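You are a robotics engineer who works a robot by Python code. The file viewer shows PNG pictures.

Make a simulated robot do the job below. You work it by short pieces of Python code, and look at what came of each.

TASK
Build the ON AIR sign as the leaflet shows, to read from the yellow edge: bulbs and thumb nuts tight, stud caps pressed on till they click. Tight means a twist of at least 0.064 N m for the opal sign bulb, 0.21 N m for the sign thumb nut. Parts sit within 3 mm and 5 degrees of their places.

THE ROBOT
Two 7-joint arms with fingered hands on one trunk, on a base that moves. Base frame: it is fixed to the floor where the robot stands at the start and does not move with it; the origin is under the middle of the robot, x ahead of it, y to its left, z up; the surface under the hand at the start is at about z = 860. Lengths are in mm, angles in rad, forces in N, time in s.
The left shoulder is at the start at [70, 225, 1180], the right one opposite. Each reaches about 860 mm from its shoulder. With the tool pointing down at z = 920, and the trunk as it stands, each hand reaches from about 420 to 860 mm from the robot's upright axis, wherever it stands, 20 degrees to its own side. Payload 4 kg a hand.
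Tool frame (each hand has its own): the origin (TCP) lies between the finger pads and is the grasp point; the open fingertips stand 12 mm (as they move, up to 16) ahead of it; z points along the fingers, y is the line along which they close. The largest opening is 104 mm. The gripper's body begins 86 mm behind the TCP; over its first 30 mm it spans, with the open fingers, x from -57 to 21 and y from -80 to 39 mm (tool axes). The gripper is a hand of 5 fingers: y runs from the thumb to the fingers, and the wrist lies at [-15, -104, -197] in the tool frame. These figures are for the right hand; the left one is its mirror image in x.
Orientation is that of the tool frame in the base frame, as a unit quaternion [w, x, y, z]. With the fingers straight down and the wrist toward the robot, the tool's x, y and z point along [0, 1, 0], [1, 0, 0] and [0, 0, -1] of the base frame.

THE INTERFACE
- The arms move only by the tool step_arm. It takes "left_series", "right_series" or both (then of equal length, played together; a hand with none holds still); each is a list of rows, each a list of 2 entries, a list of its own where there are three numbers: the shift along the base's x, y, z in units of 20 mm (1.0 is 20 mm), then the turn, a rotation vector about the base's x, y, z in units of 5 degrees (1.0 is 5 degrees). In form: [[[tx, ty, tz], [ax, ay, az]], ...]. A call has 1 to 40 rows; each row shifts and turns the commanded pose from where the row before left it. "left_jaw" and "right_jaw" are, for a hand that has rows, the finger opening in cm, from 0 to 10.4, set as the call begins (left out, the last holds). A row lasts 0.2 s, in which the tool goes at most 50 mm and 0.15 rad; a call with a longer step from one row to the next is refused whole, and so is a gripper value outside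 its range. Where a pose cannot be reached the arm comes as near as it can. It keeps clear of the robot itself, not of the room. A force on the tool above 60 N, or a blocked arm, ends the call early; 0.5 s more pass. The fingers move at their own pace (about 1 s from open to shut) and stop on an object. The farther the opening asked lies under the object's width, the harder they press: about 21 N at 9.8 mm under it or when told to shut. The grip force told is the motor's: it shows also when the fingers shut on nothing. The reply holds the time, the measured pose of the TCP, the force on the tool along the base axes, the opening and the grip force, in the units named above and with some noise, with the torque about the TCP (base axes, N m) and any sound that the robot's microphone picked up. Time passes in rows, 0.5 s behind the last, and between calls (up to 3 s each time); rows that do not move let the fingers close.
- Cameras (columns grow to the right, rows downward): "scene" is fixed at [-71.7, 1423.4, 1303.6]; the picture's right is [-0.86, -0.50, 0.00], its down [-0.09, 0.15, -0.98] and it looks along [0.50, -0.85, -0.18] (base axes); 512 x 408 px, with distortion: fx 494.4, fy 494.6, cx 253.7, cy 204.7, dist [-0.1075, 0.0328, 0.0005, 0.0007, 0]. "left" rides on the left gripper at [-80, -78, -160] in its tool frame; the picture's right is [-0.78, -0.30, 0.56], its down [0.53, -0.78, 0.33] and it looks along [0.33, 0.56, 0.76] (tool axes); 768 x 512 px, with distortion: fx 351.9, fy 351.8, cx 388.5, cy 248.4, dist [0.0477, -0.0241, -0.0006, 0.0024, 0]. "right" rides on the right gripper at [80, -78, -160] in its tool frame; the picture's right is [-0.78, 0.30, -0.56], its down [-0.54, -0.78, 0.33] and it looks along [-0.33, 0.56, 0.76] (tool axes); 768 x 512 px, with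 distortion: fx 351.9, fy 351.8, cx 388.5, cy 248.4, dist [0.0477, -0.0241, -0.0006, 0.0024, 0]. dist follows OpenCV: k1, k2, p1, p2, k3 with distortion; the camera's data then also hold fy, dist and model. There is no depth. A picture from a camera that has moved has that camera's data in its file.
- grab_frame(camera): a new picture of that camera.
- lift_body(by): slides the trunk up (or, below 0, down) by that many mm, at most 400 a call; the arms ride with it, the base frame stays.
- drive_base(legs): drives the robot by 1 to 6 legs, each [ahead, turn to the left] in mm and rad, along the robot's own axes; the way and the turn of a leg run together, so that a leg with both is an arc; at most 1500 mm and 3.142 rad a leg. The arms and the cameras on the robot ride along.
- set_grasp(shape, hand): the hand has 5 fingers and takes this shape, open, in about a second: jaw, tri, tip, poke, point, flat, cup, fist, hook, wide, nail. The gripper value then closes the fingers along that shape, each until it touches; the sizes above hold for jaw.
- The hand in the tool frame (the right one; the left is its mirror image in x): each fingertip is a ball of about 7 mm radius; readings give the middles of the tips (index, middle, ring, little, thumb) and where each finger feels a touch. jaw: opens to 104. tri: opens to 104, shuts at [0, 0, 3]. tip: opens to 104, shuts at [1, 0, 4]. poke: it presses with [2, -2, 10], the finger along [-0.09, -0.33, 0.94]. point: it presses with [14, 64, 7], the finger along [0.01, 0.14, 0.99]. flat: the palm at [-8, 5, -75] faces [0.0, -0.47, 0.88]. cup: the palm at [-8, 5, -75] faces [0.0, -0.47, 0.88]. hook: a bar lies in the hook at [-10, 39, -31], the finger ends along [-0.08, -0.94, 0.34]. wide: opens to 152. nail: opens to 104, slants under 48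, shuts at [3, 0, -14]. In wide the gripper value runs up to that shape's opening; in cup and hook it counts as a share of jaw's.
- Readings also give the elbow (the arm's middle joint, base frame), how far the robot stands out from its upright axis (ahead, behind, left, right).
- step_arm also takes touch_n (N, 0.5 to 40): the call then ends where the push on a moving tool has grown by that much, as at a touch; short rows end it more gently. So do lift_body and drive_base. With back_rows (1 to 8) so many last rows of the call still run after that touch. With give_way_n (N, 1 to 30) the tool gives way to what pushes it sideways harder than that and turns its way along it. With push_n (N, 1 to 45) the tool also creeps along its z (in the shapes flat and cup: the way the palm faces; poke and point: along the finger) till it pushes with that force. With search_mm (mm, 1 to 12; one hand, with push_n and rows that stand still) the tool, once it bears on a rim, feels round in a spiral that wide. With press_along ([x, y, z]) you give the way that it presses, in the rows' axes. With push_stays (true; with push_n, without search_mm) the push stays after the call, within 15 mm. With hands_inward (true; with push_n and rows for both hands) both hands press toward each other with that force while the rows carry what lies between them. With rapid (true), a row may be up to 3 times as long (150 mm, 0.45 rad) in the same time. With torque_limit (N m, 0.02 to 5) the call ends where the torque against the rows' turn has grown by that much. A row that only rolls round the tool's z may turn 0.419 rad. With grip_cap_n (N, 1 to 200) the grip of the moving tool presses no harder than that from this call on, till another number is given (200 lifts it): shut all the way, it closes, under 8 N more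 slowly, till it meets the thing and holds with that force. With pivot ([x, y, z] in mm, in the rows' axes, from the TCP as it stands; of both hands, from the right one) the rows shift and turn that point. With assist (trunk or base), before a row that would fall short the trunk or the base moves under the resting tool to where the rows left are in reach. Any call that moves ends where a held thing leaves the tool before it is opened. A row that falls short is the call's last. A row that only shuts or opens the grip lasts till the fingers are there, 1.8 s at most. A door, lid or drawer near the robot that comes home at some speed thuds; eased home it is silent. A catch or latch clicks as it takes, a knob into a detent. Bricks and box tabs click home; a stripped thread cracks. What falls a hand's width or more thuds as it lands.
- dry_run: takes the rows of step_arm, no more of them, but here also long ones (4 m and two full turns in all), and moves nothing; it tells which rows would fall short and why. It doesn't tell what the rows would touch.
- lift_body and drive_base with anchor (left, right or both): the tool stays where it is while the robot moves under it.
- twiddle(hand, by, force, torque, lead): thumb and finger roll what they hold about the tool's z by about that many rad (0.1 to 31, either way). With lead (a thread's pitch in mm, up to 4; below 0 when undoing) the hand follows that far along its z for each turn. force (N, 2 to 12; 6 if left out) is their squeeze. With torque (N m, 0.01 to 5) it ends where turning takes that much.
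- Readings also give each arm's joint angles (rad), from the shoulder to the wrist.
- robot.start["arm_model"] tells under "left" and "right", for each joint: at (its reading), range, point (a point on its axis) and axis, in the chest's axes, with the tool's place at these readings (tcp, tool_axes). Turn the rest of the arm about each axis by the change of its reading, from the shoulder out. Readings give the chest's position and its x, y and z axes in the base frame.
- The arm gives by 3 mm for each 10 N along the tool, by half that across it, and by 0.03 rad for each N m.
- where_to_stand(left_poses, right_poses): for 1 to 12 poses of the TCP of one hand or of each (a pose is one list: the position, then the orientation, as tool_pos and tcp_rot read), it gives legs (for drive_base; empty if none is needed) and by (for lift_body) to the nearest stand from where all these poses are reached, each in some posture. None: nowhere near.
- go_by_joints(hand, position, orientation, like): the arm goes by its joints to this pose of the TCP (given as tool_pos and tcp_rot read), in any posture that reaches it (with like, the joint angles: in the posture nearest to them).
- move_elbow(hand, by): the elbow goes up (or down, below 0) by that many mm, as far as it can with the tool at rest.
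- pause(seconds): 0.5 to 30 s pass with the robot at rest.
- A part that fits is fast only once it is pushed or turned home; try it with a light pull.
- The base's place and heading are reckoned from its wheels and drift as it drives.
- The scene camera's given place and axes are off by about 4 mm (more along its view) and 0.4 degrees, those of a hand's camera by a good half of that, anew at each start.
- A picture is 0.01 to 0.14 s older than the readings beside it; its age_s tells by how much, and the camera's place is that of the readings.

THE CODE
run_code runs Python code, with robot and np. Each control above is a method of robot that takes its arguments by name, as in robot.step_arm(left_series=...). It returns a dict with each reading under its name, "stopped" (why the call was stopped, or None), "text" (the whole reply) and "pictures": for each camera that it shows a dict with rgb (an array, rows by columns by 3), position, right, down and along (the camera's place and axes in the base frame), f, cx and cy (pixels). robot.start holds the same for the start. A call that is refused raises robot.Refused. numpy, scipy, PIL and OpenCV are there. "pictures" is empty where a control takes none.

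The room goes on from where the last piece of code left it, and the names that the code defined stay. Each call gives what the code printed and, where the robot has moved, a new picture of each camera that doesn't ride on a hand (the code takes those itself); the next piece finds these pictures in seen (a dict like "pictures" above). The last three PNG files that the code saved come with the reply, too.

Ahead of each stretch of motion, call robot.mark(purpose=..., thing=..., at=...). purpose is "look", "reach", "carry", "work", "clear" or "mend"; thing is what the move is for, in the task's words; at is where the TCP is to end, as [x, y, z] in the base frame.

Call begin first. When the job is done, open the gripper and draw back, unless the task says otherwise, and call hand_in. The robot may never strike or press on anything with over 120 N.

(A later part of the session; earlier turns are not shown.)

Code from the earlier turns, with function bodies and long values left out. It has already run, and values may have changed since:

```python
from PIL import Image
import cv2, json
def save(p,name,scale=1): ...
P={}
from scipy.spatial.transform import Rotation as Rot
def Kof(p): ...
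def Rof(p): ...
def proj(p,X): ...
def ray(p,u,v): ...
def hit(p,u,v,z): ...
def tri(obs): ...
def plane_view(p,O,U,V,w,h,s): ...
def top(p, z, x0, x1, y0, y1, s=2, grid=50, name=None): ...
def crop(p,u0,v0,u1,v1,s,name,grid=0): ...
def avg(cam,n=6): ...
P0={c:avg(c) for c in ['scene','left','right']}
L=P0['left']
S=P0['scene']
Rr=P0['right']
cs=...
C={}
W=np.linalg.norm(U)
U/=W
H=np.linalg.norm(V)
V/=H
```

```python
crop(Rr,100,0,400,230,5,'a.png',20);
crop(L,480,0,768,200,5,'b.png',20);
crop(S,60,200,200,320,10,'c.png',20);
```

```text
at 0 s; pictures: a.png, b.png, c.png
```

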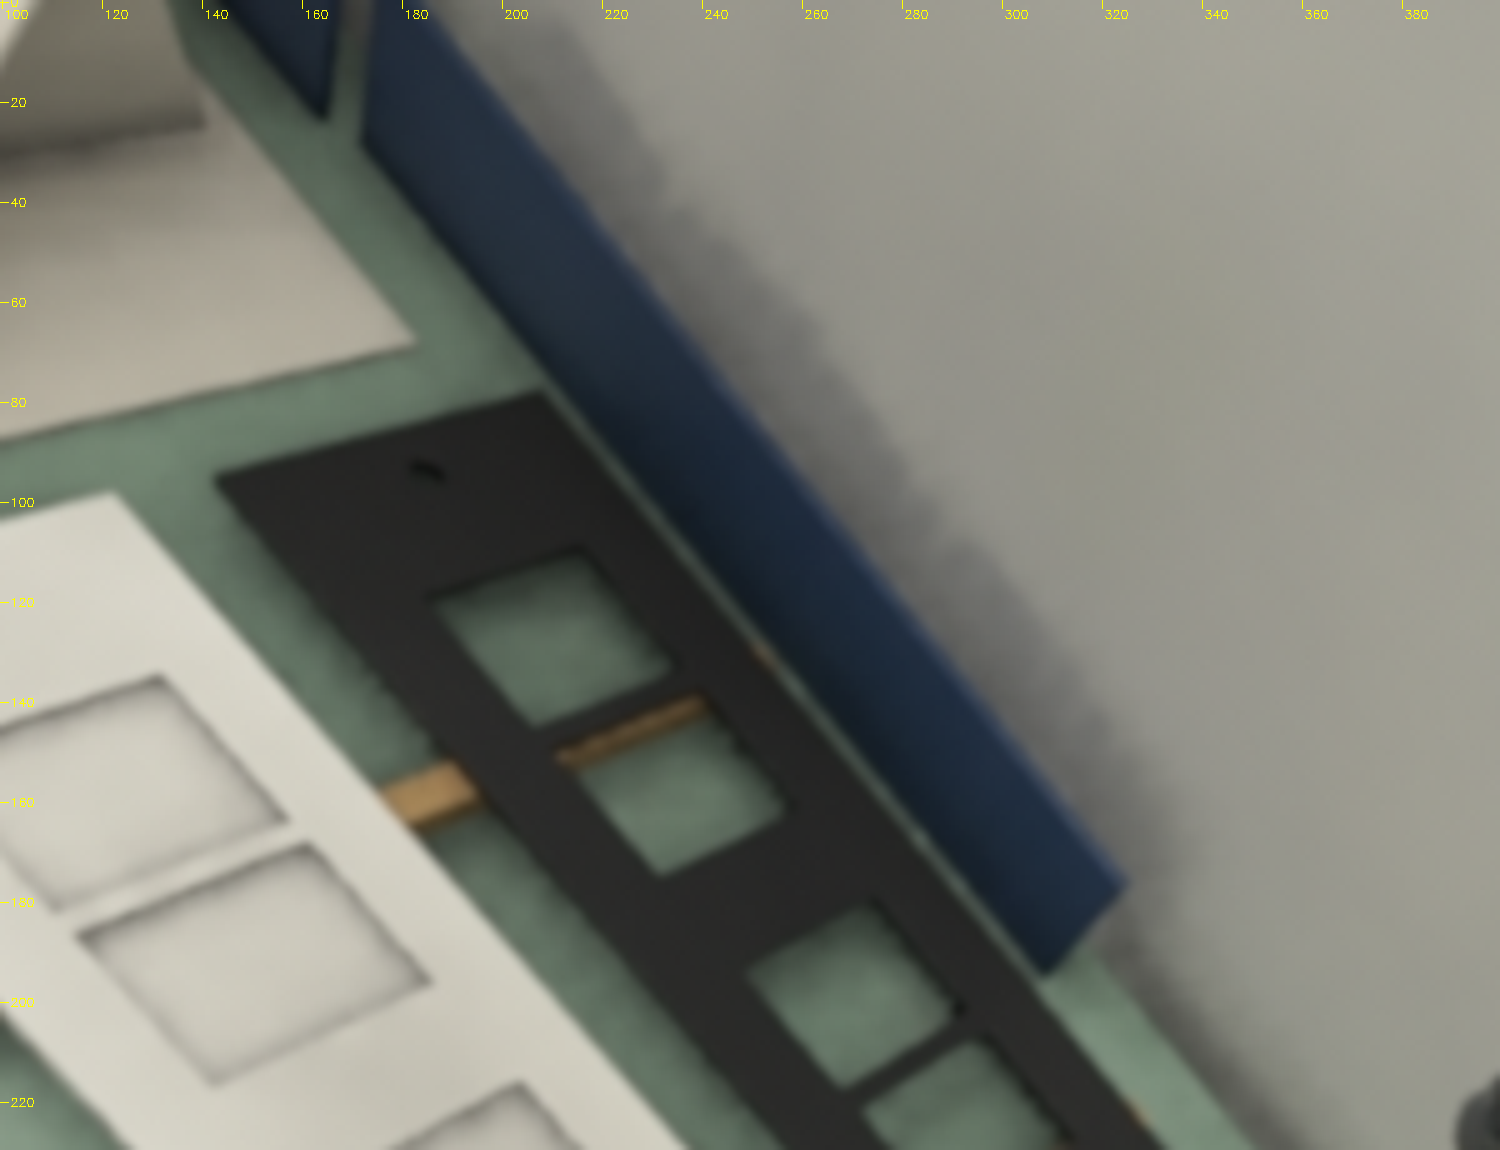

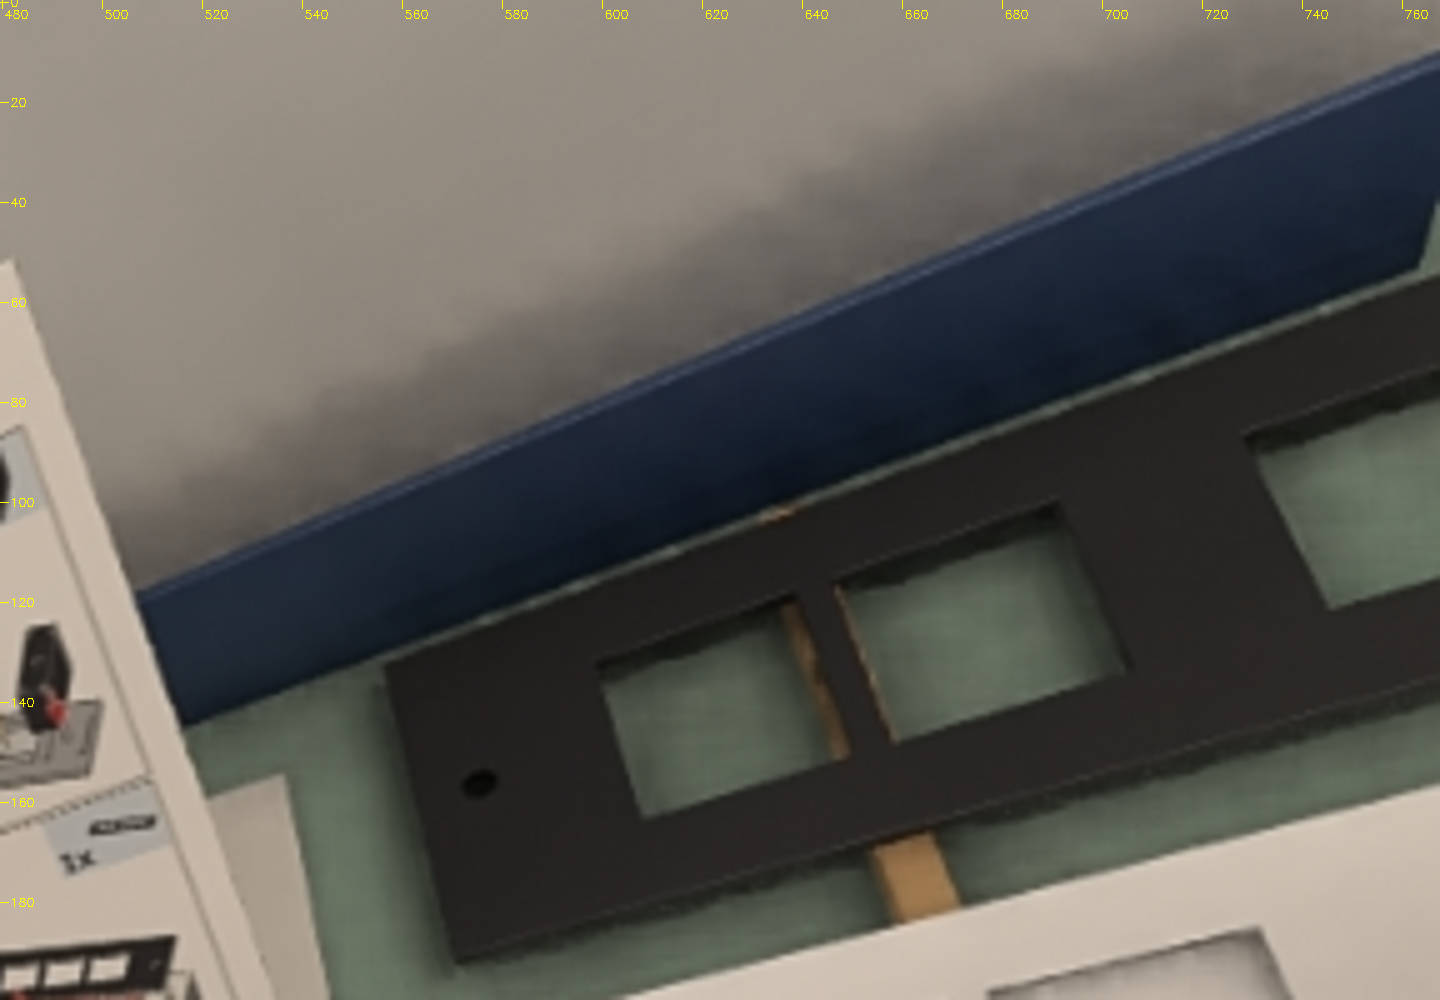

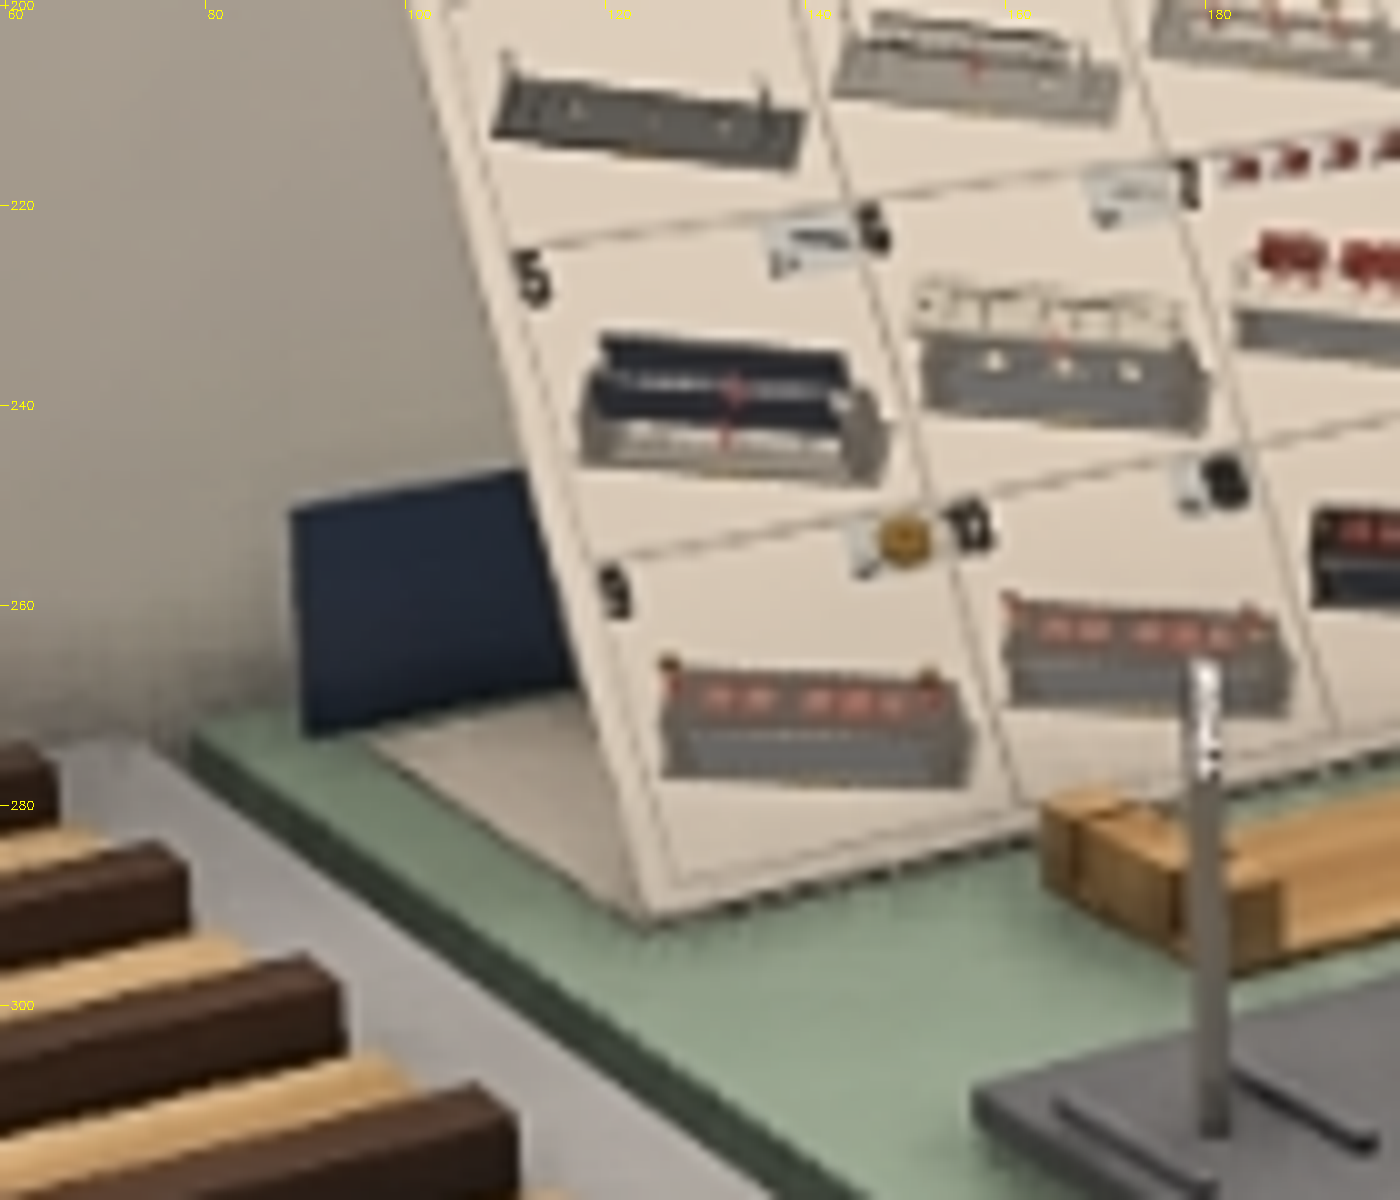

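```python
TH=np.radians(-20.5)
def buv(X):
    X=np.asarray(X,float); return np.round([ -np.sin(TH)*X[0]+np.cos(TH)*X[1], np.cos(TH)*X[0]+np.sin(TH)*X[1], X[2]],1)
def T(name,obs):
    X,e=tri(obs);print(name,np.round(X,1),'uvz',buv(X),e);return X
def h2(p,u,v): return (p,u/2-.25,v/2-.25)
def s6(u,v): return (S,150+u/6-.42,195+v/6-.42)
T('signs LR',[h2(Rr,992,95),(S,821/3-.33,402/3-.33)])
T('panelR top right',[(Rr,325,175.5),s6(733,143)])
T('stud R top',[h2(L,1125,912),s6(904,265)])
T('stud L top',[h2(L,580,875),s6(183,428)])
T('sock R',[h2(L,1012,885),s6(768,497)])
T('sock L',[h2(L,738,870),s6(366,606)])
T('plate far R',[h2(L,1194,778),s6(858,467)])
T('plate near R',[h2(L,1249,1021),s6(1040,533)])
T('plate near L',[h2(L,650,944),s6(207,782)])
T('white hole L',[h2(L,1194,478),h2(Rr,177,241),s6(672,346)])
T('white near L',[h2(L,1186,560),h2(Rr,61,247),s6(712,378)])
T('white far L',[h2(L,1150,414),h2(Rr,246,197)])
T('black far L',[(L,556.5,132),(Rr,208,77.5)])
T('black near L',[(L,570,191.5),(Rr,142.5,95)])
T('nut',[h2(L,1233,613),h2(Rr,12,299),s6(787,400)])
T('foot corner',[(L,536,154),(Rr,182.5,68)])
T('panelR bot right',[(L,763,52.5),(Rr,308.5,194.5)])
T('block hole',[h2(Rr,72,574),s6(1120,266)])
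T('batten end',[h2(L,1452,686),h2(Rr,18,462),s6(975,402)])
for nm,p,u,v in [('panelL botleft',S,89.7,273),('bench BL',S,78.5,272.5),('bench FL',S,541/3,1030/3),('bench FR',S,1370/3,750/3),('foot BL',S,96,273.5),('leaf BL',S,124,291.5),('panelL botright',Rr,164,23),('panelR botleft',Rr,171.5,28),('strut',Rr,140,25)]:
    print(nm,buv(hit(p,u,v,860)))
```

```text
signs LR [ 801.  -217.6 1241. ] uvz [  76.7  826.5 1241. ] [array([-0.3,  0.4]), array([-0.1, -0.1])]
panelR top right [ 779.8 -166.7  930.6] uvz [116.9 788.8 930.6] [array([-0.4,  1.1]), array([-0.4, -0.3])]
stud R top [462.  264.9 985.2] uvz [409.9 339.9 985.2] [array([0.3, 0.3]), array([-0.2, -0. ])]
stud L top [591.  608.  982.1] uvz [776.5 340.7 982.1] [array([0.2, 0.1]), array([-0.2, -0.1])]
sock R [490.1 338.8 895. ] uvz [489.  340.5 895. ] [array([0.3, 0.2]), array([-0.2, -0. ])]
sock L [563.5 534.4 895.2] uvz [697.9 340.7 895.2] [array([0.3, 0.3]), array([-0.3, -0.1])]
plate far R [507.  216.  871.4] uvz [379.9 399.3 871.4] [array([0.9, 0.7]), array([-0.4, -0. ])]
plate near R [397.1 258.6 870.5] uvz [381.3 281.4 870.5] [array([0.7, 0.6]), array([-0.3,  0. ])]
plate near L [546.7 655.8 871.8] uvz [805.8 282.4 871.8] [array([0.1, 0.1]), array([-0.2, -0.1])]
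white hole L [662.5 115.7 884.5] uvz [340.4 580.1 884.5] [array([-0.5,  0.6]), array([0.7, 0.5]), array([-0. , -0.1])]
white near L [619.3 149.9 882.2] uvz [357.3 527.6 882.2] [array([-1.4,  0.5]), array([1.4, 0.8]), array([ 0.2, -0.2])]
white far L [716.4 110.9 888.7] uvz [354.8 632.2 888.7] [array([-0.1, -0.2]), array([-0.1,  0.1])]
black far L [841.4  64.1 885.7] uvz [354.7 765.7 885.7] [array([-0., -0.]), array([-0.1,  0. ])]
black near L [743.6 102.3 882.6] uvz [356.2 660.7 882.6] [array([-0. , -0.1]), array([-0.1,  0.1])]
nut [579.4 146.3 875.8] uvz [339.9 491.5 875.8] [array([-0.7,  0.9]), array([1.4, 0.7]), array([-0.1, -0.2])]
foot corner [839.6 102.7 870. ] uvz [390.3 750.4 870. ] [array([0. , 0.2]), array([ 0.1, -0.1])]
panelR bot right [ 775.9 -165.2  867.3] uvz [117.  784.6 867.3] [array([-0.2, -0.5]), array([-0.3,  0.3])]
block hole [455.6  11.7 930.4] uvz [170.5 422.6 930.4] [array([-0.,  0.]), array([-0.,  0.])]
batten end [503.2  84.2 870.1] uvz [255.1 441.8 870.1] [array([-1.9,  0.6]), array([1.6, 0.6]), array([ 0.2, -0.2])]
panelL botleft [818.3 786.1 860. ]
bench BL [842.8 810.8 860. ]
bench FL [844.9 232.8 860. ]
bench FR [-242.8  238.5  860. ]
foot BL [805.4 770.3 860. ]
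leaf BL [805.1 580.7 860. ]
panelL botright [478. 785. 860.]
panelR botleft [467.4 790.3 860. ]
strut [480.4 746.7 860. ]
at 0 s; pictures: none, as the robot has not moved
```

```python
from scipy.optimize import least_squares
from scipy.spatial.transform import Slerp
def q2R(q): return Rot.from_quat([q[1],q[2],q[3],q[0]]).as_matrix()
def R2q(R):
    q=Rot.from_matrix(R).as_quat(); return [q[3],q[0],q[1],q[2]]
def Rz(d): return Rot.from_euler('z',d,degrees=True).as_matrix()
def Ry(d): return Rot.from_euler('y',d,degrees=True).as_matrix()
def Rx(d): return Rot.from_euler('x',d,degrees=True).as_matrix()
RD=np.array([[0,1,0],[1,0,0],[0,0,-1.]])
def ori(yaw=0,lean=0,side=0):
    # lean>0: fingers point forward-down; side>0: fingers point left-down
    return Rz(yaw)@Rx(side)@Ry(-lean)@RD
AM=robot.start['arm_model']
def fk(hand,q):
    m=AM[hand]; R=np.eye(3); t=np.zeros(3); pts=[]
    for i in range(7):
        a=np.array(m['axis'][i]);a=a/np.linalg.norm(a);p=np.array(m['point'][i])
        pts.append(R@p+t)
        Ri=Rot.from_rotvec(a*(q[i]-m['at'][i])).as_matrix()
        t=R@(p-Ri@p)+t; R=R@Ri
    return R@np.array(m['tcp'])+t, R@np.array(m['tool_axes']).T, np.array(pts)
for h in ['left','right']:
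    p,R,pts=fk(h,AM[h]['at']); print(h,np.linalg.norm(pts[3]-pts[1]),np.linalg.norm(pts[5]-pts[3]),R.T@(pts[5]-p))
r=robot.grab_frame(camera='left'); print(r['text'],r['taken'])
ps=[robot.grab_frame(camera='left')['pictures']['left'] for i in range(8)]
print(np.array([p['position'] for p in ps])); print(np.array([p['along'] for p in ps]))
print(np.std([p['rgb'].astype(float) for p in ps],0).mean())
r=robot.dry_run(left_series=[[[0,0,-5],[0,0,0]],[[0,0,-10],[0,0,0]],[[20,0,0],[0,0,0]]]); print(r)
crop(P0['scene'],235,45,345,160,10,'a.png',10);
```

```text
left 330.5095006198763 310.67103180052044 [  15.01045 -104.45904 -197.3209 ]
right 330.56574232669664 310.6208460486836 [ -15.07912 -104.3833  -197.21044]
taken 
[[ 474.2  176.5 1387.7]
 [ 474.2  176.5 1387.7]
 [ 474.2  176.5 1387.7]
 [ 474.2  176.5 1387.7]
 [ 474.2  176.5 1387.7]
 [ 474.2  176.5 1387.7]
 [ 474.2  176.5 1387.7]
 [ 474.2  176.5 1387.7]]
[[ 0.5556  0.3337 -0.7616]
 [ 0.5556  0.3337 -0.7616]
 [ 0.5556  0.3337 -0.7616]
 [ 0.5556  0.3337 -0.7616]
 [ 0.5556  0.3337 -0.7616]
 [ 0.5556  0.3337 -0.7616]
 [ 0.5556  0.3337 -0.7616]
 [ 0.5556  0.3337 -0.7616]]
3.850489135666513
{'stopped': None, 'text': 'left hand would fall short: row 3 (row 3: the arm is stretched; short by 140.0 mm and 0.0 rad; no clear posture reaches the last pose from here; it does with the base 200.0 mm ahead and 0.0 to the left; with assist the robot looks for a place from which the rows are in reach)\nleft fingertips at the last pose, as now bent (base frame): [[1010.0, 250.0, 925.0], [1011.0, 267.0, 924.0], [1012.0, 284.0, 928.0], [1009.0, 299.0, 947.0], [893.0, 256.0, 926.0]]', 'left hand would fall short': 'row 3 (row 3: the arm is stretched; short by 140.0 mm and 0.0 rad; no clear posture reaches the last pose from here; it does with the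 base 200.0 mm ahead and 0.0 to the left; with assist the robot looks for a place from which the rows are in reach)', 'left fingertips at the last pose, as now bent (base frame)': [[1010.0, 250.0, 925.0], [1011.0, 267.0, 924.0], [1012.0, 284.0, 928.0], [1009.0, 299.0, 947.0], [893.0, 256.0, 926.0]], 'pictures': {}}
at 0 s; pictures: scene, a.png
```

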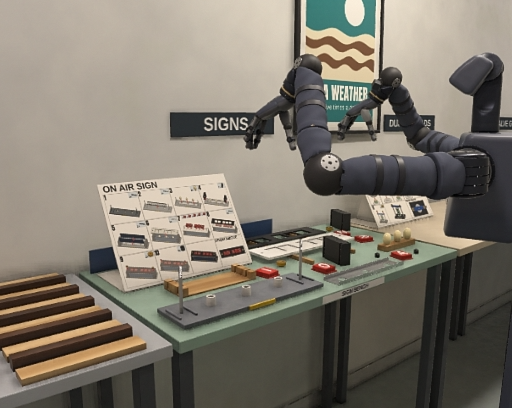

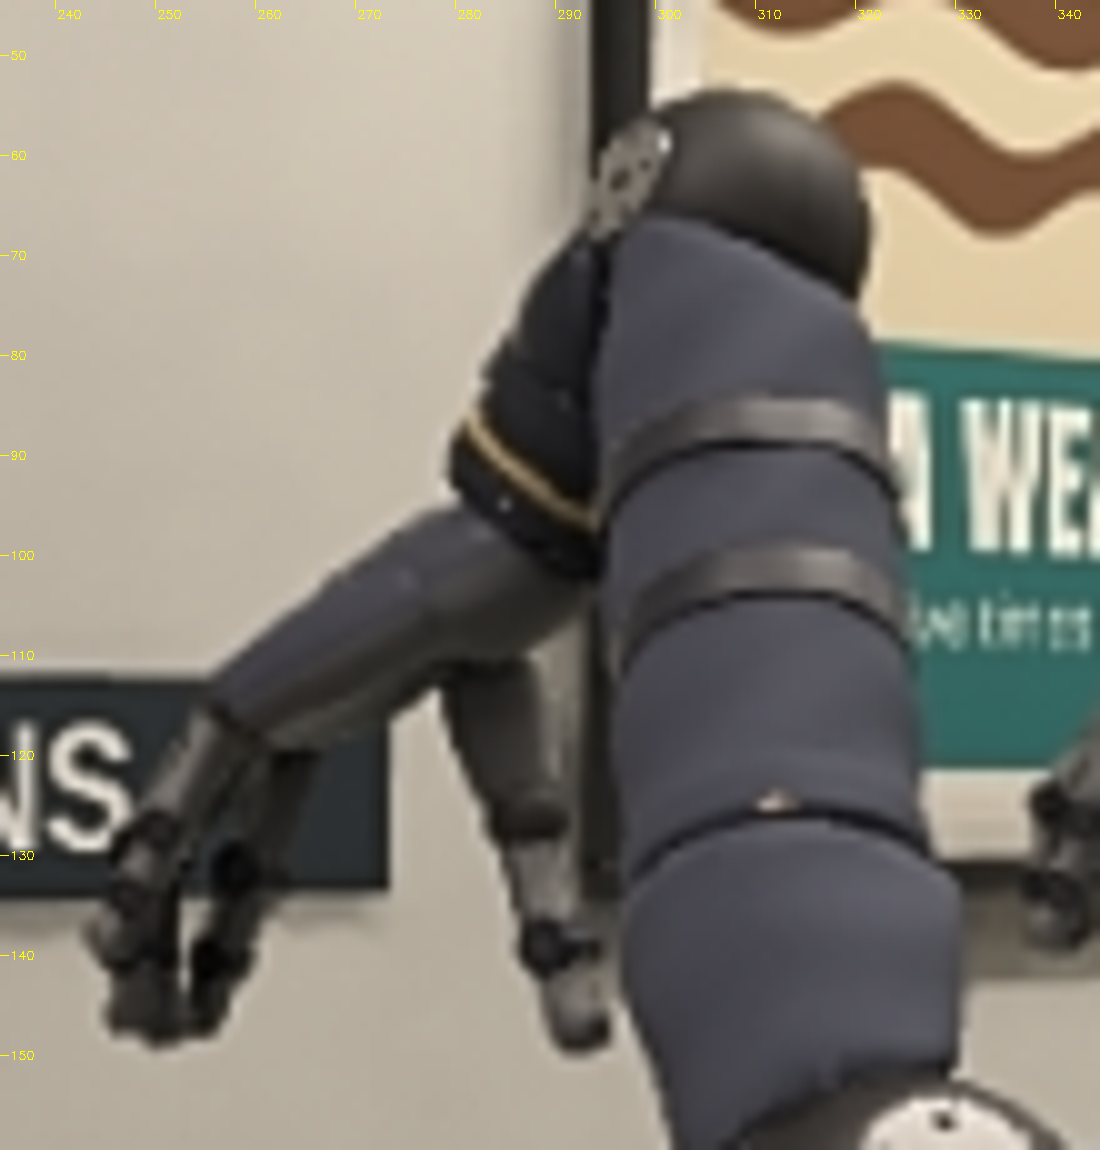

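```python
def fkJ(hand,q):
    m=AM[hand]; R=np.eye(3); t=np.zeros(3); pts=[];axs=[]
    for i in range(7):
        a=_AX[hand][i];p=_PT[hand][i]
        pts.append(R@p+t);axs.append(R@a)
        th=q[i]-m['at'][i];K=_KK[hand][i]
        Ri=np.eye(3)+np.sin(th)*K+(1-np.cos(th))*K@K
        t=R@(p-Ri@p)+t; R=R@Ri
    return R@np.array(m['tcp'])+t, R@np.array(m['tool_axes']).T, np.array(pts),np.array(axs)
_AX={h:[np.array(a)/np.linalg.norm(a) for a in AM[h]['axis']] for h in AM}
_PT={h:[np.array(a) for a in AM[h]['point']] for h in AM}
_KK={h:[np.array([[0,-a[2],a[1]],[a[2],0,-a[0]],[-a[1],a[0],0]]) for a in _AX[h]] for h in AM}
for h in AM:
    print(h, np.round(fkJ(h,np.zeros(7))[2],0).tolist())
WR={'left':np.array([15,-104.4,-197.3]),'right':np.array([-15,-104.4,-197.3])}
def quick(hand,pos,R,st):
    # st=(v,u,heading deg,chest z); wrist in the chest frame, and its distance from the shoulder
    w=np.array(pos)+R@WR[hand]
    w=Rz(-st[2])@(w-np.array([st[0],st[1],st[3]]))
    s=np.array([70,225 if hand=='left' else -225,0])
    return np.linalg.norm(w-s),w
poses=[('left','refl pick',(300,180,870),(0,0,0)),('left','refl place',(341,593,880),(0,0,0)),
('left','blk1 pick',(423,170,918),(-102,0,0)),('left','blk1 place',(341,776,930),(-90,0,0)),
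('left','white pick',(580,157,880),(0,0,0)),('left','black pick',(713,157,880),(0,0,0)),('left','plate place',(341,593,950),(0,0,0)),
('left','panel pick',(775,280,915),(0,15,0)),('left','panel place',(300,593,935),(0,0,0)),
('left','cap pick',(364,35,870),(-45,0,0)),('left','stud L',(341,776,980),(0,0,0)),
('right','bulb3',(400,-190,910),(0,0,0)),('right','sock L',(341,698,930),(70,0,0)),('right','sock L up',(341,698,1020),(70,0,0)),
('right','blk2 pick',(700,-190,918),(70,0,0)),('right','blk2 place',(341,410,930),(90,0,0)),
('right','nut2',(718,-125,868),(0,0,0)),('right','N pick',(630,-98,870),(45,0,0)),('right','N place',(341,667,960),(90,0,0)),
('right','side',(788,500,915),(0,0,70)),('right','side end',(788,130,915),(0,0,70)),('right','panel pick',(775,292,915),(0,15,0)),('right','panel place',(385,593,935),(0,0,0)),('right','black pick',(713,157,880),(0,0,0)),('right','plate place',(341,593,950),(0,0,0))]
sts=[(0,0,20.5,1180),(0,280,0,1180),(0,280,20,1180),(40,300,0,1180),(40,300,15,1180),(40,250,15,1180),(60,250,0,1180),(80,300,10,1180)]
for h,n,p,o in poses:
    print(h[0],n.ljust(12),' '.join('%4d(%4d,%4d)'%((lambda d,w:(d,w[0],w[1]))(*quick(h,p,ori(*o),st))) for st in sts))
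```

```text
left [[70.0, 155.0, 0.0], [70.0, 225.0, 0.0], [70.0, 225.0, -99.0], [90.0, 225.0, -330.0], [70.0, 225.0, -429.0], [70.0, 225.0, -640.0], [70.0, 225.0, -695.0]]
right [[70.0, -155.0, 0.0], [70.0, -225.0, 0.0], [70.0, -225.0, -99.0], [90.0, -225.0, -330.0], [70.0, -225.0, -429.0], [70.0, -225.0, -640.0], [70.0, -225.0, -695.0]]
l refl pick     240( 251, 114)  352( 195, -85)  397( 154,-146)  359( 155,-105)  387( 123,-141)  344( 136, -93)  308( 135, -55)  367(  95,-123)
l refl place    460( 434, 486)  221( 236, 328)  283( 334, 227)  182( 196, 308)  225( 269, 246)  246( 282, 294)  198( 176, 358)  179( 207, 276)
l blk1 pick     478( 524,  91)  459( 459, -11)  535( 427,-167)  437( 419, -31)  493( 397,-138)  468( 410, -90)  393( 399,  18)  443( 368, -96)
l blk1 place    745( 641, 699)  474( 356, 600)  520( 539, 442)  435( 316, 580)  464( 455, 478)  502( 468, 527)  467( 296, 630)  428( 372, 523)
l white pick    503( 505,  -5)  534( 475,-108)  604( 409,-264)  518( 435,-128)  569( 387,-236)  538( 400,-188)  470( 415, -78)  524( 367,-194)
l black pick    633( 630, -52)  641( 608,-108)  715( 534,-309)  619( 568,-128)  674( 516,-270)  649( 529,-222)  575( 548, -78)  624( 498,-217)
l plate place   449( 434, 486)  198( 236, 328)  266( 334, 227)  154( 196, 308)  203( 269, 246)  226( 282, 294)  173( 176, 358)  150( 207, 276)
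l panel pick    647( 686,  58)  600( 623,  15)  679( 590,-199)  571( 583,  -5)  630( 561,-155)  612( 574,-107)  534( 563,  45)  575( 533, -99)
l panel place   429( 396, 500)  169( 195, 328)  231( 295, 241)  128( 155, 308)  170( 230, 257)  196( 242, 305)  155( 135, 358)  123( 167, 283)
l cap pick      353( 323,   6)  463( 300,-160)  516( 227,-253)  462( 260,-180)  498( 205,-241)  458( 218,-193)  410( 240,-130)  469( 186,-216)
l stud L        609( 498, 658)  330( 236, 511)  370( 397, 399)  294( 196, 491)  316( 316, 423)  358( 329, 471)  333( 176, 541)  286( 239, 456)
r bulb3         168( 205,-295)  351( 295,-485)  342( 111,-556)  343( 255,-505)  340( 116,-553)  295( 129,-505)  292( 235,-455)  322( 124,-534)
r sock L        802( 507, 445)  596( 319, 314)  535( 407, 186)  562( 279, 294)  519( 346, 212)  567( 359, 260)  602( 259, 344)  523( 286, 248)
r sock L up     801( 507, 445)  595( 319, 314)  533( 407, 186)  561( 279, 294)  518( 346, 212)  566( 359, 260)  601( 259, 344)  522( 286, 248)
r blk2 pick     548( 532,-512)  703( 678,-573)  663( 441,-770)  680( 638,-593)  649( 463,-738)  620( 476,-689)  637( 618,-543)  626( 486,-688)
r blk2 place    538( 440, 161)  383( 356,  25)  306( 343, -97)  341( 316,   5)  284( 306, -76)  322( 319, -28)  364( 296,  55)  277( 272, -42)
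r nut2          485( 525,-346)  588( 613,-420)  537( 432,-604)  559( 573,-440)  521( 440,-573)  500( 453,-525)  523( 553,-390)  497( 449,-525)
r N pick        437( 467,-369)  562( 566,-462)  517( 374,-628)  536( 526,-482)  503( 383,-602)  477( 396,-554)  496( 506,-432)  480( 395,-559)
r N place       778( 530, 402)  583( 356, 282)  516( 431, 143)  546( 316, 262)  499( 373, 171)  546( 386, 220)  583( 296, 312)  501( 317, 210)
r side          762( 748,  50)  697( 683,  29)  619( 652,-206)  654( 643,   9)  596( 624,-157)  616( 637,-109)  657( 623,  59)  581( 596, -95)
r side end      592( 619,-296)  659( 683,-340)  600( 525,-553)  626( 643,-360)  582( 528,-514)  570( 541,-466)  598( 623,-310)  559( 531,-459)
r panel pick    673( 680,  41)  604( 623,  -3)  524( 584,-215)  560( 583, -23)  500( 557,-173)  520( 570,-124)  562( 563,  27)  484( 530,-116)
r panel place   777( 465, 443)  565( 280, 298)  506( 365, 184)  533( 240, 278)  493( 304, 206)  541( 317, 254)  575( 220, 328)  498( 245, 238)
r black pick    577( 619, -80)  555( 608,-138)  479( 524,-337)  513( 568,-158)  456( 508,-299)  463( 521,-251)  503( 548,-108)  435( 493,-247)
r plate place   770( 424, 458)  549( 236, 298)  495( 324, 199)  519( 196, 278)  483( 261, 217)  532( 274, 265)  564( 176, 328)  490( 202, 246)
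at 0 s; pictures: none, as the robot has not moved
```

```python
# W frame: x = into the bench (v), y = left along it (u).  W = GR @ base + Gt
GR=Rz(20.5); Gt=np.zeros(3)
def toW(p): return GR@np.asarray(p,float)+Gt
def toB(p): return GR.T@(np.asarray(p,float)-Gt)
LAST=dict(robot.start)
# nominal mounts (camera in tool frame) from the start pictures
MNT={}
for h in ['left','right']:
    Rt=np.array(AM[h]['tool_axes']).T; 
    MNT[h]=[np.array([-80. if h=='left' else 80.,-77.6,-159.5]), None]
Rl=RD.T@Rof(P0['left']).T; Rr_=RD.T@Rof(P0['right']).T
Mx=np.diag([-1,1,1.]); Rm=(Rr_+Mx@Rl@Mx)/2
uu,_,vv=np.linalg.svd(Rm); Rm=uu@vv
MNT['right'][1]=Rm; MNT['left'][1]=Mx@Rm@Mx
print(np.round(Rl,4),np.round(Rr_,4))
HE={h:np.zeros(6) for h in ['left','right']}   # hand-eye correction in camera frame (mm, rad)
def orth(R):
    u,_,v=np.linalg.svd(R); return u@v
def toolB(p,h):
    R=orth(Rof(p).T)@MNT[h][1].T; return np.array(p['position'])-R@MNT[h][0],R
def camW(raw,h,G=None,he=None):
    gR,gt=(GR,Gt) if G is None else G
    he=HE[h] if he is None else he
    Rc=orth(Rof(raw).T); q=dict(raw)
    pos=np.array(raw['position'])+Rc@he[:3]; Rc=Rc@Rot.from_rotvec(he[3:]).as_matrix()
    Rc=gR@Rc; q['position']=gR@pos+gt; q['right'],q['down'],q['along']=Rc.T
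    if h!='scene':
        tp,tR=toolB(raw,h); q['tp']=gR@tp+gt; q['tR']=gR@tR
    q['raw']=raw;q['h']=h;q['G']=(gR.copy(),gt.copy())
    return q
HE['scene']=np.zeros(6)
PIC={}
def snap(h,name=None,n=6):
    q=camW(avg(h,n),h)
    if name: PIC[name]=q
    return q
for c in P0: PIC[c[0]+'0']=camW(P0[c],c)
def tool(h):
    p=robot.grab_frame(camera=h)['pictures'][h]; tp,tR=toolB(p,h); return toW(tp),GR@tR
def ang(R):
    # yaw, lean, side of ori()
    e=Rot.from_matrix(R@RD.T).as_euler('ZXY',degrees=True); return np.round([e[0],-e[2],e[1]],2)
def path(p0,R0,wps,vmax=42,wmax=0.135,blend=45,ease=True,minrows=1):
    pts=[np.array(p0,float)]+[np.array(w[0],float) for w in wps]
    Rs=[R0]
    for w in wps: Rs.append(Rs[-1] if len(w)<2 or w[1] is None else w[1])
    D=[];Q=[]
    n=len(pts)
    for i in range(n-1):
        rv=Rot.from_matrix(Rs[i+1]@Rs[i].T).as_rotvec()
        m=int(max(2,np.linalg.norm(pts[i+1]-pts[i])/1.0,np.linalg.norm(rv)/wmax*vmax/1.0))
        for k in range(m):
            D.append(pts[i]+(pts[i+1]-pts[i])*k/m); Q.append(Rot.from_rotvec(rv*k/m)*Rot.from_matrix(Rs[i]))
    D.append(pts[-1]);Q.append(Rot.from_matrix(Rs[-1]))
    D=np.array(D);Q=np.array([q.as_quat() for q in Q])
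    for i in range(1,len(Q)):
        if Q[i]@Q[i-1]<0:Q[i]*=-1
    if n>2 and blend>0:
        N=len(D);cs=np.vstack([np.zeros(7),np.cumsum(np.hstack([D,Q]),0)]);X=[]
        for i in range(N):
            b=int(min(blend,i,N-1-i)); X.append((cs[i+b+1]-cs[i-b])/(2*b+1))
        X=np.array(X);D=X[:,:3];Q=X[:,3:]/np.linalg.norm(X[:,3:],axis=1)[:,None]
    RQ=Rot.from_quat(Q)
    ds=np.maximum(np.linalg.norm(np.diff(D,axis=0),axis=1)/vmax,(RQ[1:]*RQ[:-1].inv()).magnitude()/wmax)+1e-9
    s=np.r_[0,np.cumsum(ds)];Tt=s[-1]
    if ease and Tt>1.2:
        m=max(minrows,int(np.ceil(Tt+1.7)));w=np.ones(m)
        for k,f in enumerate([.35,.75]):
            w[k]=min(w[k],f);w[-1-k]=min(w[-1-k],f*.9)
        while Tt/w.sum()>1.0: w=np.insert(w,len(w)//2,1.)
    else: w=np.ones(max(minrows,int(np.ceil(Tt-1e-6)),1))
    tt=np.cumsum(w)/w.sum()*Tt
    Pp=np.array([np.interp(tt,s,D[:,k]) for k in range(3)]).T
    Qq=np.array([np.interp(tt,s,Q[:,k]) for k in range(4)]).T
    return Pp,Rot.from_quat(Qq).as_matrix()
def torows(p0,R0,Pp,RR):
    rows=[]
    for p,R in zip(Pp,RR):
        rows.append([(GR.T@(p-p0)/20).round(5).tolist(),(GR.T@Rot.from_matrix(R@R0.T).as_rotvec()/np.radians(5)).round(5).tolist()]);p0,R0=p,R
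    return rows
ZR=[[0,0,0],[0,0,0]]
def report(r,hands,full=False):
    LAST.update(r)
    if full: print(r['text'])
    else:
        if r['stopped']: print('STOPPED:',r['stopped'])
        known=('clock','left_','right_','trunk','robot x','stands','chest','pictures','text','stopped')
        for k,v in r.items():
            if not k.startswith(known) or 'touch' in k: print('  ',k,':',v)
    for h in hands:
        p,R=tool(h)
        print(h,'W',np.round(p,1),ang(R),'F',np.round(GR@r[h+'_contact_force'],1),'T',np.round(GR@r[h+'_ft_torque'],3),'gap',r[h+'_finger_gap'],'grip',r[h+'_gripper_force'],'t',r['clock'])
def mark(purpose,thing,at): robot.mark(purpose=purpose,thing=thing,at=[round(float(x),1) for x in toB(at)])
def move(h,wps,jaw=None,hold=0,pre=0,full=False,other=None,ojaw=None,start=None,vmax=42,wmax=0.135,blend=45,ease=True,minrows=1,**kw):
    p0,R0=tool(h) if start is None else start
    rows=[ZR]*pre+torows(p0,R0,*path(p0,R0,wps,vmax,wmax,blend,ease,minrows))
    a={};hs=[h]
    if other is not None:
        o='left' if h=='right' else 'right';hs.append(o)
        p1,R1=tool(o); ro=torows(p1,R1,*path(p1,R1,other,minrows=len(rows)))
        if len(ro)>len(rows): rows=[ZR]*pre+torows(p0,R0,*path(p0,R0,wps,vmax,wmax,blend,ease,len(ro)-pre))
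        m=max(len(ro),len(rows)); rows+=[ZR]*(m-len(rows)); ro+=[ZR]*(m-len(ro))
        a[o+'_series']=ro+[ZR]*hold
        if ojaw is not None:a[o+'_jaw']=ojaw/10
    a[h+'_series']=rows+[ZR]*hold
    if jaw is not None:a[h+'_jaw']=jaw/10
    r=robot.step_arm(**a,**kw); report(r,hs,full); return r
def dry(h,wps,st=None,start=None):
    # st: emulate a stand (v,u,heading,chest z) from the present one
    p0,R0=tool(h)
    if st is not None:
        x,y,hd=LAST['robot x, y, heading']; c=toW([x,y,LAST['chest position'][2]]); hd=np.degrees(hd)+np.degrees(np.arctan2(GR[1,0],GR[0,0]))
        M=Rz(hd-st[2]); wps=[(M@(np.array(p,float)-[st[0],st[1],st[3]])+c,M@R) for p,R in wps]
    r=robot.dry_run(**{h+'_series':torows(p0,R0,[np.array(w[0],float) for w in wps],[w[1] for w in wps])})
    print(h,r['text'].split('\n')[0][:700])
print(tool('left')[0],ang(tool('left')[1]),tool('right')[0],ang(tool('right')[1]))
O0=ori(0)
dry('left',[((294,189,985),O0),((294,189,875),O0),((294,189,1020),O0),((341,593,1020),O0),((341,593,885),O0)])
dry('left',[((294,189,985),O0),((294,189,875),O0),((294,189,930),O0),((341,300,1020),O0),((341,593,1020),O0),((341,593,885),O0)])
```

```text
[[-0.7759  0.5354  0.3337]
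 [-0.2971 -0.7766  0.5556]
 [ 0.5566  0.3319  0.7616]] [[-0.7762 -0.5351 -0.3334]
 [ 0.2964 -0.7765  0.5562]
 [-0.5566  0.3329  0.7613]]
[ 426.95779067  433.50518016 1228.18326017] [ 2.049e+01 -3.000e-02  1.000e-02] [ 510.36471306  -20.21843759 1235.91677417] [2.049e+01 3.000e-02 1.000e-02]
left left hand would fall short: row 1, 2, 3, 4 (row 1: joint 4 at its end (1 is at the shoulder); short by 81.0 mm and 0.087 rad; another posture of the arm reaches the last pose; with assist the robot looks for a place from which the rows are in reach)
left left hand would fall short: row 1, 2, 3, 4 (row 1: joint 4 at its end (1 is at the shoulder); short by 81.0 mm and 0.087 rad; another posture of the arm reaches the last pose; with assist the robot looks for a place from which the rows are in reach)
at 0 s; pictures: scene
```

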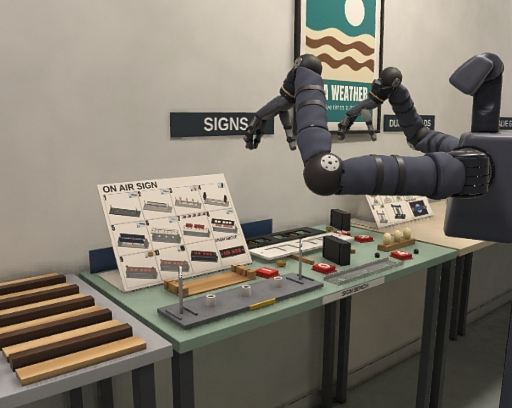

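```python
for z in [1280,1330,1380,1430]:
    print(z,end=' ')
    dry('left',[((400,350,1150+z-1180),O0),((294,189,985),O0),((294,189,875),O0),((294,189,920),O0),((320,300,1010),O0),((341,593,1010),O0),((341,593,885),O0)],st=(0,0,20.5,z))
for st in [(20,270,15,1330),(20,270,15,1280),(0,250,20,1300),(20,250,10,1300)]:
    print(st)
    dry('right',[((450,-70,1100),ori(20)),((400,-70,990),ori(30)),((400,-70,915),ori(30)),((400,-70,990),ori(30)),((400,300,1030),ori(50)),((341,698,1000),ori(70)),((341,698,920),ori(70)),((341,489,1000),ori(70)),((341,489,920),ori(70)),((400,300,1030),ori(50)),((400,-190,915),ori(0))],st=st)
    dry('right',[((450,-70,1100),ori(20)),((731,-186,1000),ori(-12)),((731,-186,918),ori(-12)),((731,-186,1000),ori(-12)),((341,410,1070),ori(0)),((341,410,930),ori(0))],st=st)
    dry('right',[((450,-70,1100),ori(20)),((580,157,960),ori(0)),((580,157,880),ori(0)),((713,157,880),ori(0)),((580,157,1010),ori(0)),((341,593,1010),ori(0)),((341,593,950),ori(0))],st=st)
    dry('right',[((450,-70,1100),ori(20)),((780,292,1000),ori(0,12)),((780,292,915),ori(0,12)),((780,200,1000),ori(0,12)),((450,300,1080),ori(0)),((385,593,1020),ori(0)),((385,593,930),ori(0)),((298,593,1020),ori(0)),((298,593,930),ori(0))],st=st)
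    dry('right',[((450,-70,1100),ori(20)),((760,300,960),ori(0,0,70)),((788,500,915),ori(0,0,70)),((788,130,915),ori(0,0,70))],st=st)
    dry('left',[((450,400,1150),ori(0)),((780,280,1000),ori(0,12)),((780,280,915),ori(0,12)),((450,300,1080),ori(0)),((298,593,1020),ori(0)),((298,593,930),ori(0))],st=st)
```

```text
1280 left left hand would fall short: row 2, 3 (row 2: joint 4 at its end (1 is at the shoulder); short by 94.0 mm and 0.0 rad; another posture of the arm reaches the last pose; with assist the robot looks for a place from which the rows are in reach)
1330 left every row is in reach
1380 left every row is in reach
1430 left every row is in reach
(20, 270, 15, 1330)
right right hand would fall short: row 5, 6, 7, 11 (row 5: joint 4 at its end (1 is at the shoulder); short by 240.0 mm and 0.209 rad; another posture of the arm reaches the last pose; with assist the robot looks for a place from which the rows are in reach)
right every row is in reach
right right hand would fall short: row 6, 7 (row 6: the arm would meet the robot's body; short by 32.0 mm and 0.0 rad; no clear posture reaches the last pose from here; it does with the tool turned by [0.227, 0.14, 0.0] rad about the base axes; with assist the robot looks for a place from which the rows are in reach)
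right right hand would fall short: row 6, 7, 8, 9 (row 6: the arm would meet the robot's body; short by 11.0 mm and 0.0 rad; no clear posture reaches the last pose from here; it does with the tool turned by [0.454, 0.262, 0.0] rad about the base axes; with assist the robot looks for a place from which the rows are in reach)
right right hand would fall short: row 2, 3, 4 (row 2: joint 7 at its end (1 is at the shoulder); short by 39.0 mm and 0.105 rad; the last pose is in reach with the trunk moved by -150.0 mm; with assist the robot looks for a place from which the rows are in reach)
left left hand would fall short: row 2, 3, 4, 5, 6 (row 2: the arm is stretched; short by 35.0 mm and 0.017 rad; another posture of the arm reaches the last pose; with assist the robot looks for a place from which the rows are in reach)
(20, 270, 15, 1280)
right right hand would fall short: row 2, 5, 6, 7, 8, 9, 10, 11 (row 2: joint 7 at its end (1 is at the shoulder); short by 84.0 mm and 0.122 rad; another posture of the arm reaches the last pose; with assist the robot looks for a place from which the rows are in reach)
right every row is in reach
right right hand would fall short: row 6, 7 (row 6: the arm would meet the robot's body; short by 27.0 mm and 0.0 rad; no clear posture reaches the last pose from here; it does with the tool turned by [0.227, 0.14, 0.0] rad about the base axes; with assist the robot looks for a place from which the rows are in reach)
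right right hand would fall short: row 6, 7, 8, 9 (row 6: the arm would meet the robot's body; short by 10.0 mm and 0.0 rad; no clear posture reaches the last pose from here; it does with the tool turned by [0.227, 0.14, 0.0] rad about the base axes; with assist the robot looks for a place from which the rows are in reach)
right right hand would fall short: row 3, 4 (row 3: joint 7 at its end (1 is at the shoulder); short by 149.0 mm and 0.0 rad; another posture of the arm reaches the last pose; with assist the robot looks for a place from which the rows are in reach)
left left hand would fall short: row 2, 3, 5, 6 (row 2: the arm would meet the robot's body; short by 26.0 mm and 0.017 rad; another posture of the arm reaches the last pose; with assist the robot looks for a place from which the rows are in reach)
(0, 250, 20, 1300)
right right hand would fall short: row 5, 6, 7, 11 (row 5: joint 4 at its end (1 is at the shoulder); short by 276.0 mm and 0.244 rad; another posture of the arm reaches the last pose; with assist the robot looks for a place from which the rows are in reach)
right every row is in reach
right right hand would fall short: row 6, 7 (row 6: the arm would meet the robot's body; short by 8.0 mm and 0.0 rad; no clear posture reaches the last pose from here; it does with the tool turned by [0.087, 0.244, 0.0] rad about the base axes; with assist the robot looks for a place from which the rows are in reach)
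right right hand would fall short: row 7, 8, 9 (row 7: the arm would meet the robot's body; short by 4.0 mm and 0.0 rad; no clear posture reaches the last pose from here; it does with the tool turned by [0.244, 0.105, 0.0] rad about the base axes; with assist the robot looks for a place from which the rows are in reach)
right right hand would fall short: row 2, 3, 4 (row 2: joint 7 at its end (1 is at the shoulder); short by 9.0 mm and 0.017 rad; the last pose is in reach with the trunk moved by -150.0 mm; with assist the robot looks for a place from which the rows are in reach)
left left hand would fall short: row 2, 3, 4 (row 2: the arm would meet the robot's body; short by 68.0 mm and 0.052 rad; another posture of the arm reaches the last pose; with assist the robot looks for a place from which the rows are in reach)
(20, 250, 10, 1300)
right right hand would fall short: row 5, 6, 7, 8, 11 (row 5: joint 4 at its end (1 is at the shoulder); short by 268.0 mm and 0.244 rad; another posture of the arm reaches the last pose; with assist the robot looks for a place from which the rows are in reach)
right every row is in reach
right right hand would fall short: row 6, 7 (row 6: the arm would meet the robot's body; short by 77.0 mm and 0.0 rad; no clear posture reaches the last pose from here; it does with the tool turned by [0.436, 0.297, 0.0] rad about the base axes; with assist the robot looks for a place from which the rows are in reach)
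right right hand would fall short: row 6, 7, 8, 9 (row 6: the arm would meet the robot's body; short by 60.0 mm and 0.0 rad; no clear posture reaches the last pose from here; with assist the robot looks for a place from which the rows are in reach)
right right hand would fall short: row 3, 4 (row 3: the arm is stretched; short by 110.0 mm and 0.0 rad; the last pose is in reach with the trunk moved by -150.0 mm; with assist the robot looks for a place from which the rows are in reach)
left left hand would fall short: row 3, 5, 6 (row 3: the arm would meet the robot's body; short by 47.0 mm and 0.0 rad; another posture of the arm reaches the last pose; with assist the robot looks for a place from which the rows are in reach)
at 0 s; pictures: scene
```

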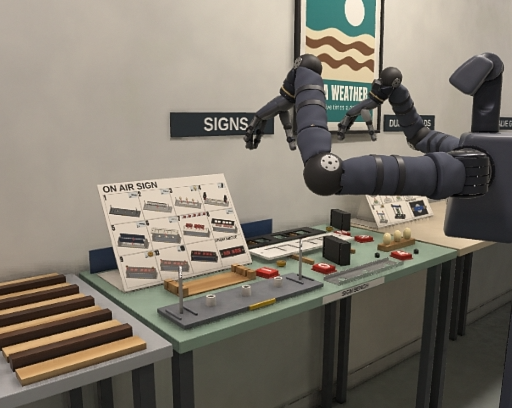

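```python
q=np.array(AM['left']['at']); 
for q4 in [2.513,2.4,2.3]:
    q[3]=q4; pts=fkJ('left',q)[2]; print(q4,np.linalg.norm(pts[5]-pts[1]))
def short(h,wps,st,nm):
    import io,contextlib
    f=io.StringIO()
    with contextlib.redirect_stdout(f): dry(h,wps,st)
    s=f.getvalue(); s=s.replace(' hand would fall short','').replace('(1 is at the shoulder)','').split('; with assist')[0].strip()
    print('   ',nm,s[:170])
for st in [(-30,240,25,1300),(-30,240,25,1220),(-50,240,25,1260),(-30,230,30,1260)]:
    print(st)
    H=((520,-50,1100),ori(30))
    short('right',[H,((400,-70,990),ori(60)),((400,-70,915),ori(60)),((400,-70,990),ori(60)),((490,170,1010),ori(60)),((430,450,1030),ori(60)),((341,698,990),ori(65)),((341,698,920),ori(65)),((341,489,990),ori(65)),((341,489,920),ori(65)),((490,170,1030),ori(60)),((400,-190,915),ori(50))],st,'bulbs')
    short('right',[H,((731,-186,1000),ori(-12)),((731,-186,918),ori(-12)),((731,-186,1000),ori(-12)),((500,200,1070),ori(0)),((341,410,1070),ori(0)),((341,410,930),ori(0))],st,'blk2')
    short('right',[H,((731,-186,1000),ori(78)),((731,-186,918),ori(78)),((731,-186,1000),ori(78)),((500,200,1070),ori(90)),((341,410,1070),ori(90)),((341,410,930),ori(90))],st,'blk2 90')
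    short('right',[H,((580,157,960),ori(0)),((580,157,880),ori(0)),((713,157,880),ori(0)),((580,157,1010),ori(0)),((341,593,1010),ori(0)),((341,593,950),ori(0))],st,'plates')
    short('right',[H,((780,292,1000),ori(0,12)),((780,292,915),ori(0,12)),((780,200,1000),ori(0,12)),((450,300,1080),ori(0)),((385,593,1020),ori(0)),((385,593,930),ori(0)),((298,593,1020),ori(0)),((298,593,930),ori(0))],st,'panel')
    short('right',[H,((760,300,960),ori(5,0,65)),((788,495,915),ori(5,0,65)),((788,130,915),ori(5,0,65))],st,'side')
    H=((450,500,1150),ori(0))
    short('left',[H,((423,170,1000),ori(-102)),((423,170,918),ori(-102)),((423,170,1000),ori(-102)),((400,500,1070),ori(-90)),((341,776,1070),ori(-90)),((341,776,930),ori(-90))],st,'blk1')
    short('left',[H,((383,269,950),ori(0)),((383,269,872),ori(0)),((400,400,1020),ori(0)),((341,725,1000),ori(0)),((341,725,960),ori(0)),((457,429,950),ori(0)),((457,429,872),ori(0)),((341,525,1000),ori(0)),((341,525,960),ori(0))],st,'O I')
```

```text
2.513 236.6346614540233
2.4 269.80704558988197
2.3 298.47084790436446
(-30, 240, 25, 1300)
    bulbs right right: row 1, 2, 3, 4, 5, 6, 7, 8, 9, 10, 11 (row 1: joint 7 at its end ; short by 22.0 mm and 0.017 rad; another posture of the arm reaches the last pose
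    blk2 right right: row 1 (row 1: joint 7 at its end ; short by 22.0 mm and 0.017 rad; another posture of the arm reaches the last pose
    blk2 90 right right: row 1, 2, 3, 4, 5, 6 (row 1: joint 7 at its end ; short by 22.0 mm and 0.017 rad; another posture of the arm reaches the last pose
    plates right right: row 1 (row 1: joint 7 at its end ; short by 22.0 mm and 0.017 rad; another posture of the arm reaches the last pose
    panel right right: row 1 (row 1: joint 7 at its end ; short by 22.0 mm and 0.017 rad; the last pose is in reach with the trunk moved by -50.0 mm
    side right right: row 1, 2, 3, 4 (row 1: joint 7 at its end ; short by 22.0 mm and 0.017 rad; the last pose is in reach with the trunk moved by -100.0 mm
    blk1 left every row is in reach
    O I left every row is in reach
(-30, 240, 25, 1220)
    bulbs right right: row 1, 2, 3, 4, 5, 12 (row 1: joint 7 at its end ; short by 22.0 mm and 0.0 rad; another posture of the arm reaches the last pose
    blk2 right right: row 1 (row 1: joint 7 at its end ; short by 22.0 mm and 0.0 rad; another posture of the arm reaches the last pose
    blk2 90 right right: row 1, 2, 3, 4, 5, 6 (row 1: joint 7 at its end ; short by 22.0 mm and 0.0 rad; another posture of the arm reaches the last pose
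    plates right right: row 1 (row 1: joint 7 at its end ; short by 22.0 mm and 0.0 rad; another posture of the arm reaches the last pose
    panel right right: row 1 (row 1: joint 7 at its end ; short by 22.0 mm and 0.0 rad; another posture of the arm reaches the last pose
    side right right: row 1, 3, 4 (row 1: joint 7 at its end ; short by 22.0 mm and 0.0 rad; another posture of the arm reaches the last pose
    blk1 left every row is in reach
    O I left every row is in reach
(-50, 240, 25, 1260)
    bulbs right right: row 1, 2, 3, 4, 5, 12 (row 1: joint 7 at its end ; short by 26.0 mm and 0.017 rad; another posture of the arm reaches the last pose
    blk2 right right: row 1, 2 (row 1: joint 7 at its end ; short by 26.0 mm and 0.017 rad; another posture of the arm reaches the last pose
    blk2 90 right right: row 1, 2, 3, 4, 5, 6 (row 1: joint 7 at its end ; short by 26.0 mm and 0.017 rad; another posture of the arm reaches the last pose
    plates right right: row 1 (row 1: joint 7 at its end ; short by 26.0 mm and 0.017 rad; another posture of the arm reaches the last pose
    panel right right: row 1 (row 1: joint 7 at its end ; short by 26.0 mm and 0.017 rad; another posture of the arm reaches the last pose
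    side right right: row 1, 2, 3, 4 (row 1: joint 7 at its end ; short by 26.0 mm and 0.017 rad; the last pose is in reach with the trunk moved by -100.0 mm
    blk1 left every row is in reach
    O I left every row is in reach
(-30, 230, 30, 1260)
    bulbs right right: row 1, 2, 3, 4, 5 (row 1: joint 7 at its end ; short by 28.0 mm and 0.0 rad; another posture of the arm reaches the last pose
    blk2 right right: row 1, 2 (row 1: joint 7 at its end ; short by 28.0 mm and 0.0 rad; another posture of the arm reaches the last pose
    blk2 90 right right: row 1, 2, 3, 4, 5, 6 (row 1: joint 7 at its end ; short by 28.0 mm and 0.0 rad; another posture of the arm reaches the last pose
    plates right right: row 1 (row 1: joint 7 at its end ; short by 28.0 mm and 0.0 rad; another posture of the arm reaches the last pose
    panel right right: row 1 (row 1: joint 7 at its end ; short by 28.0 mm and 0.0 rad; another posture of the arm reaches the last pose
    side right right: row 1, 3, 4 (row 1: joint 7 at its end ; short by 28.0 mm and 0.0 rad; another posture of the arm reaches the last pose
    blk1 left left: row 3, 4 (row 3: the arm would meet the robot's body; short by 70.0 mm and 0.0 rad; another posture of the arm reaches the last pose
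    O I left every row is in reach
at 0 s; pictures: scene
```

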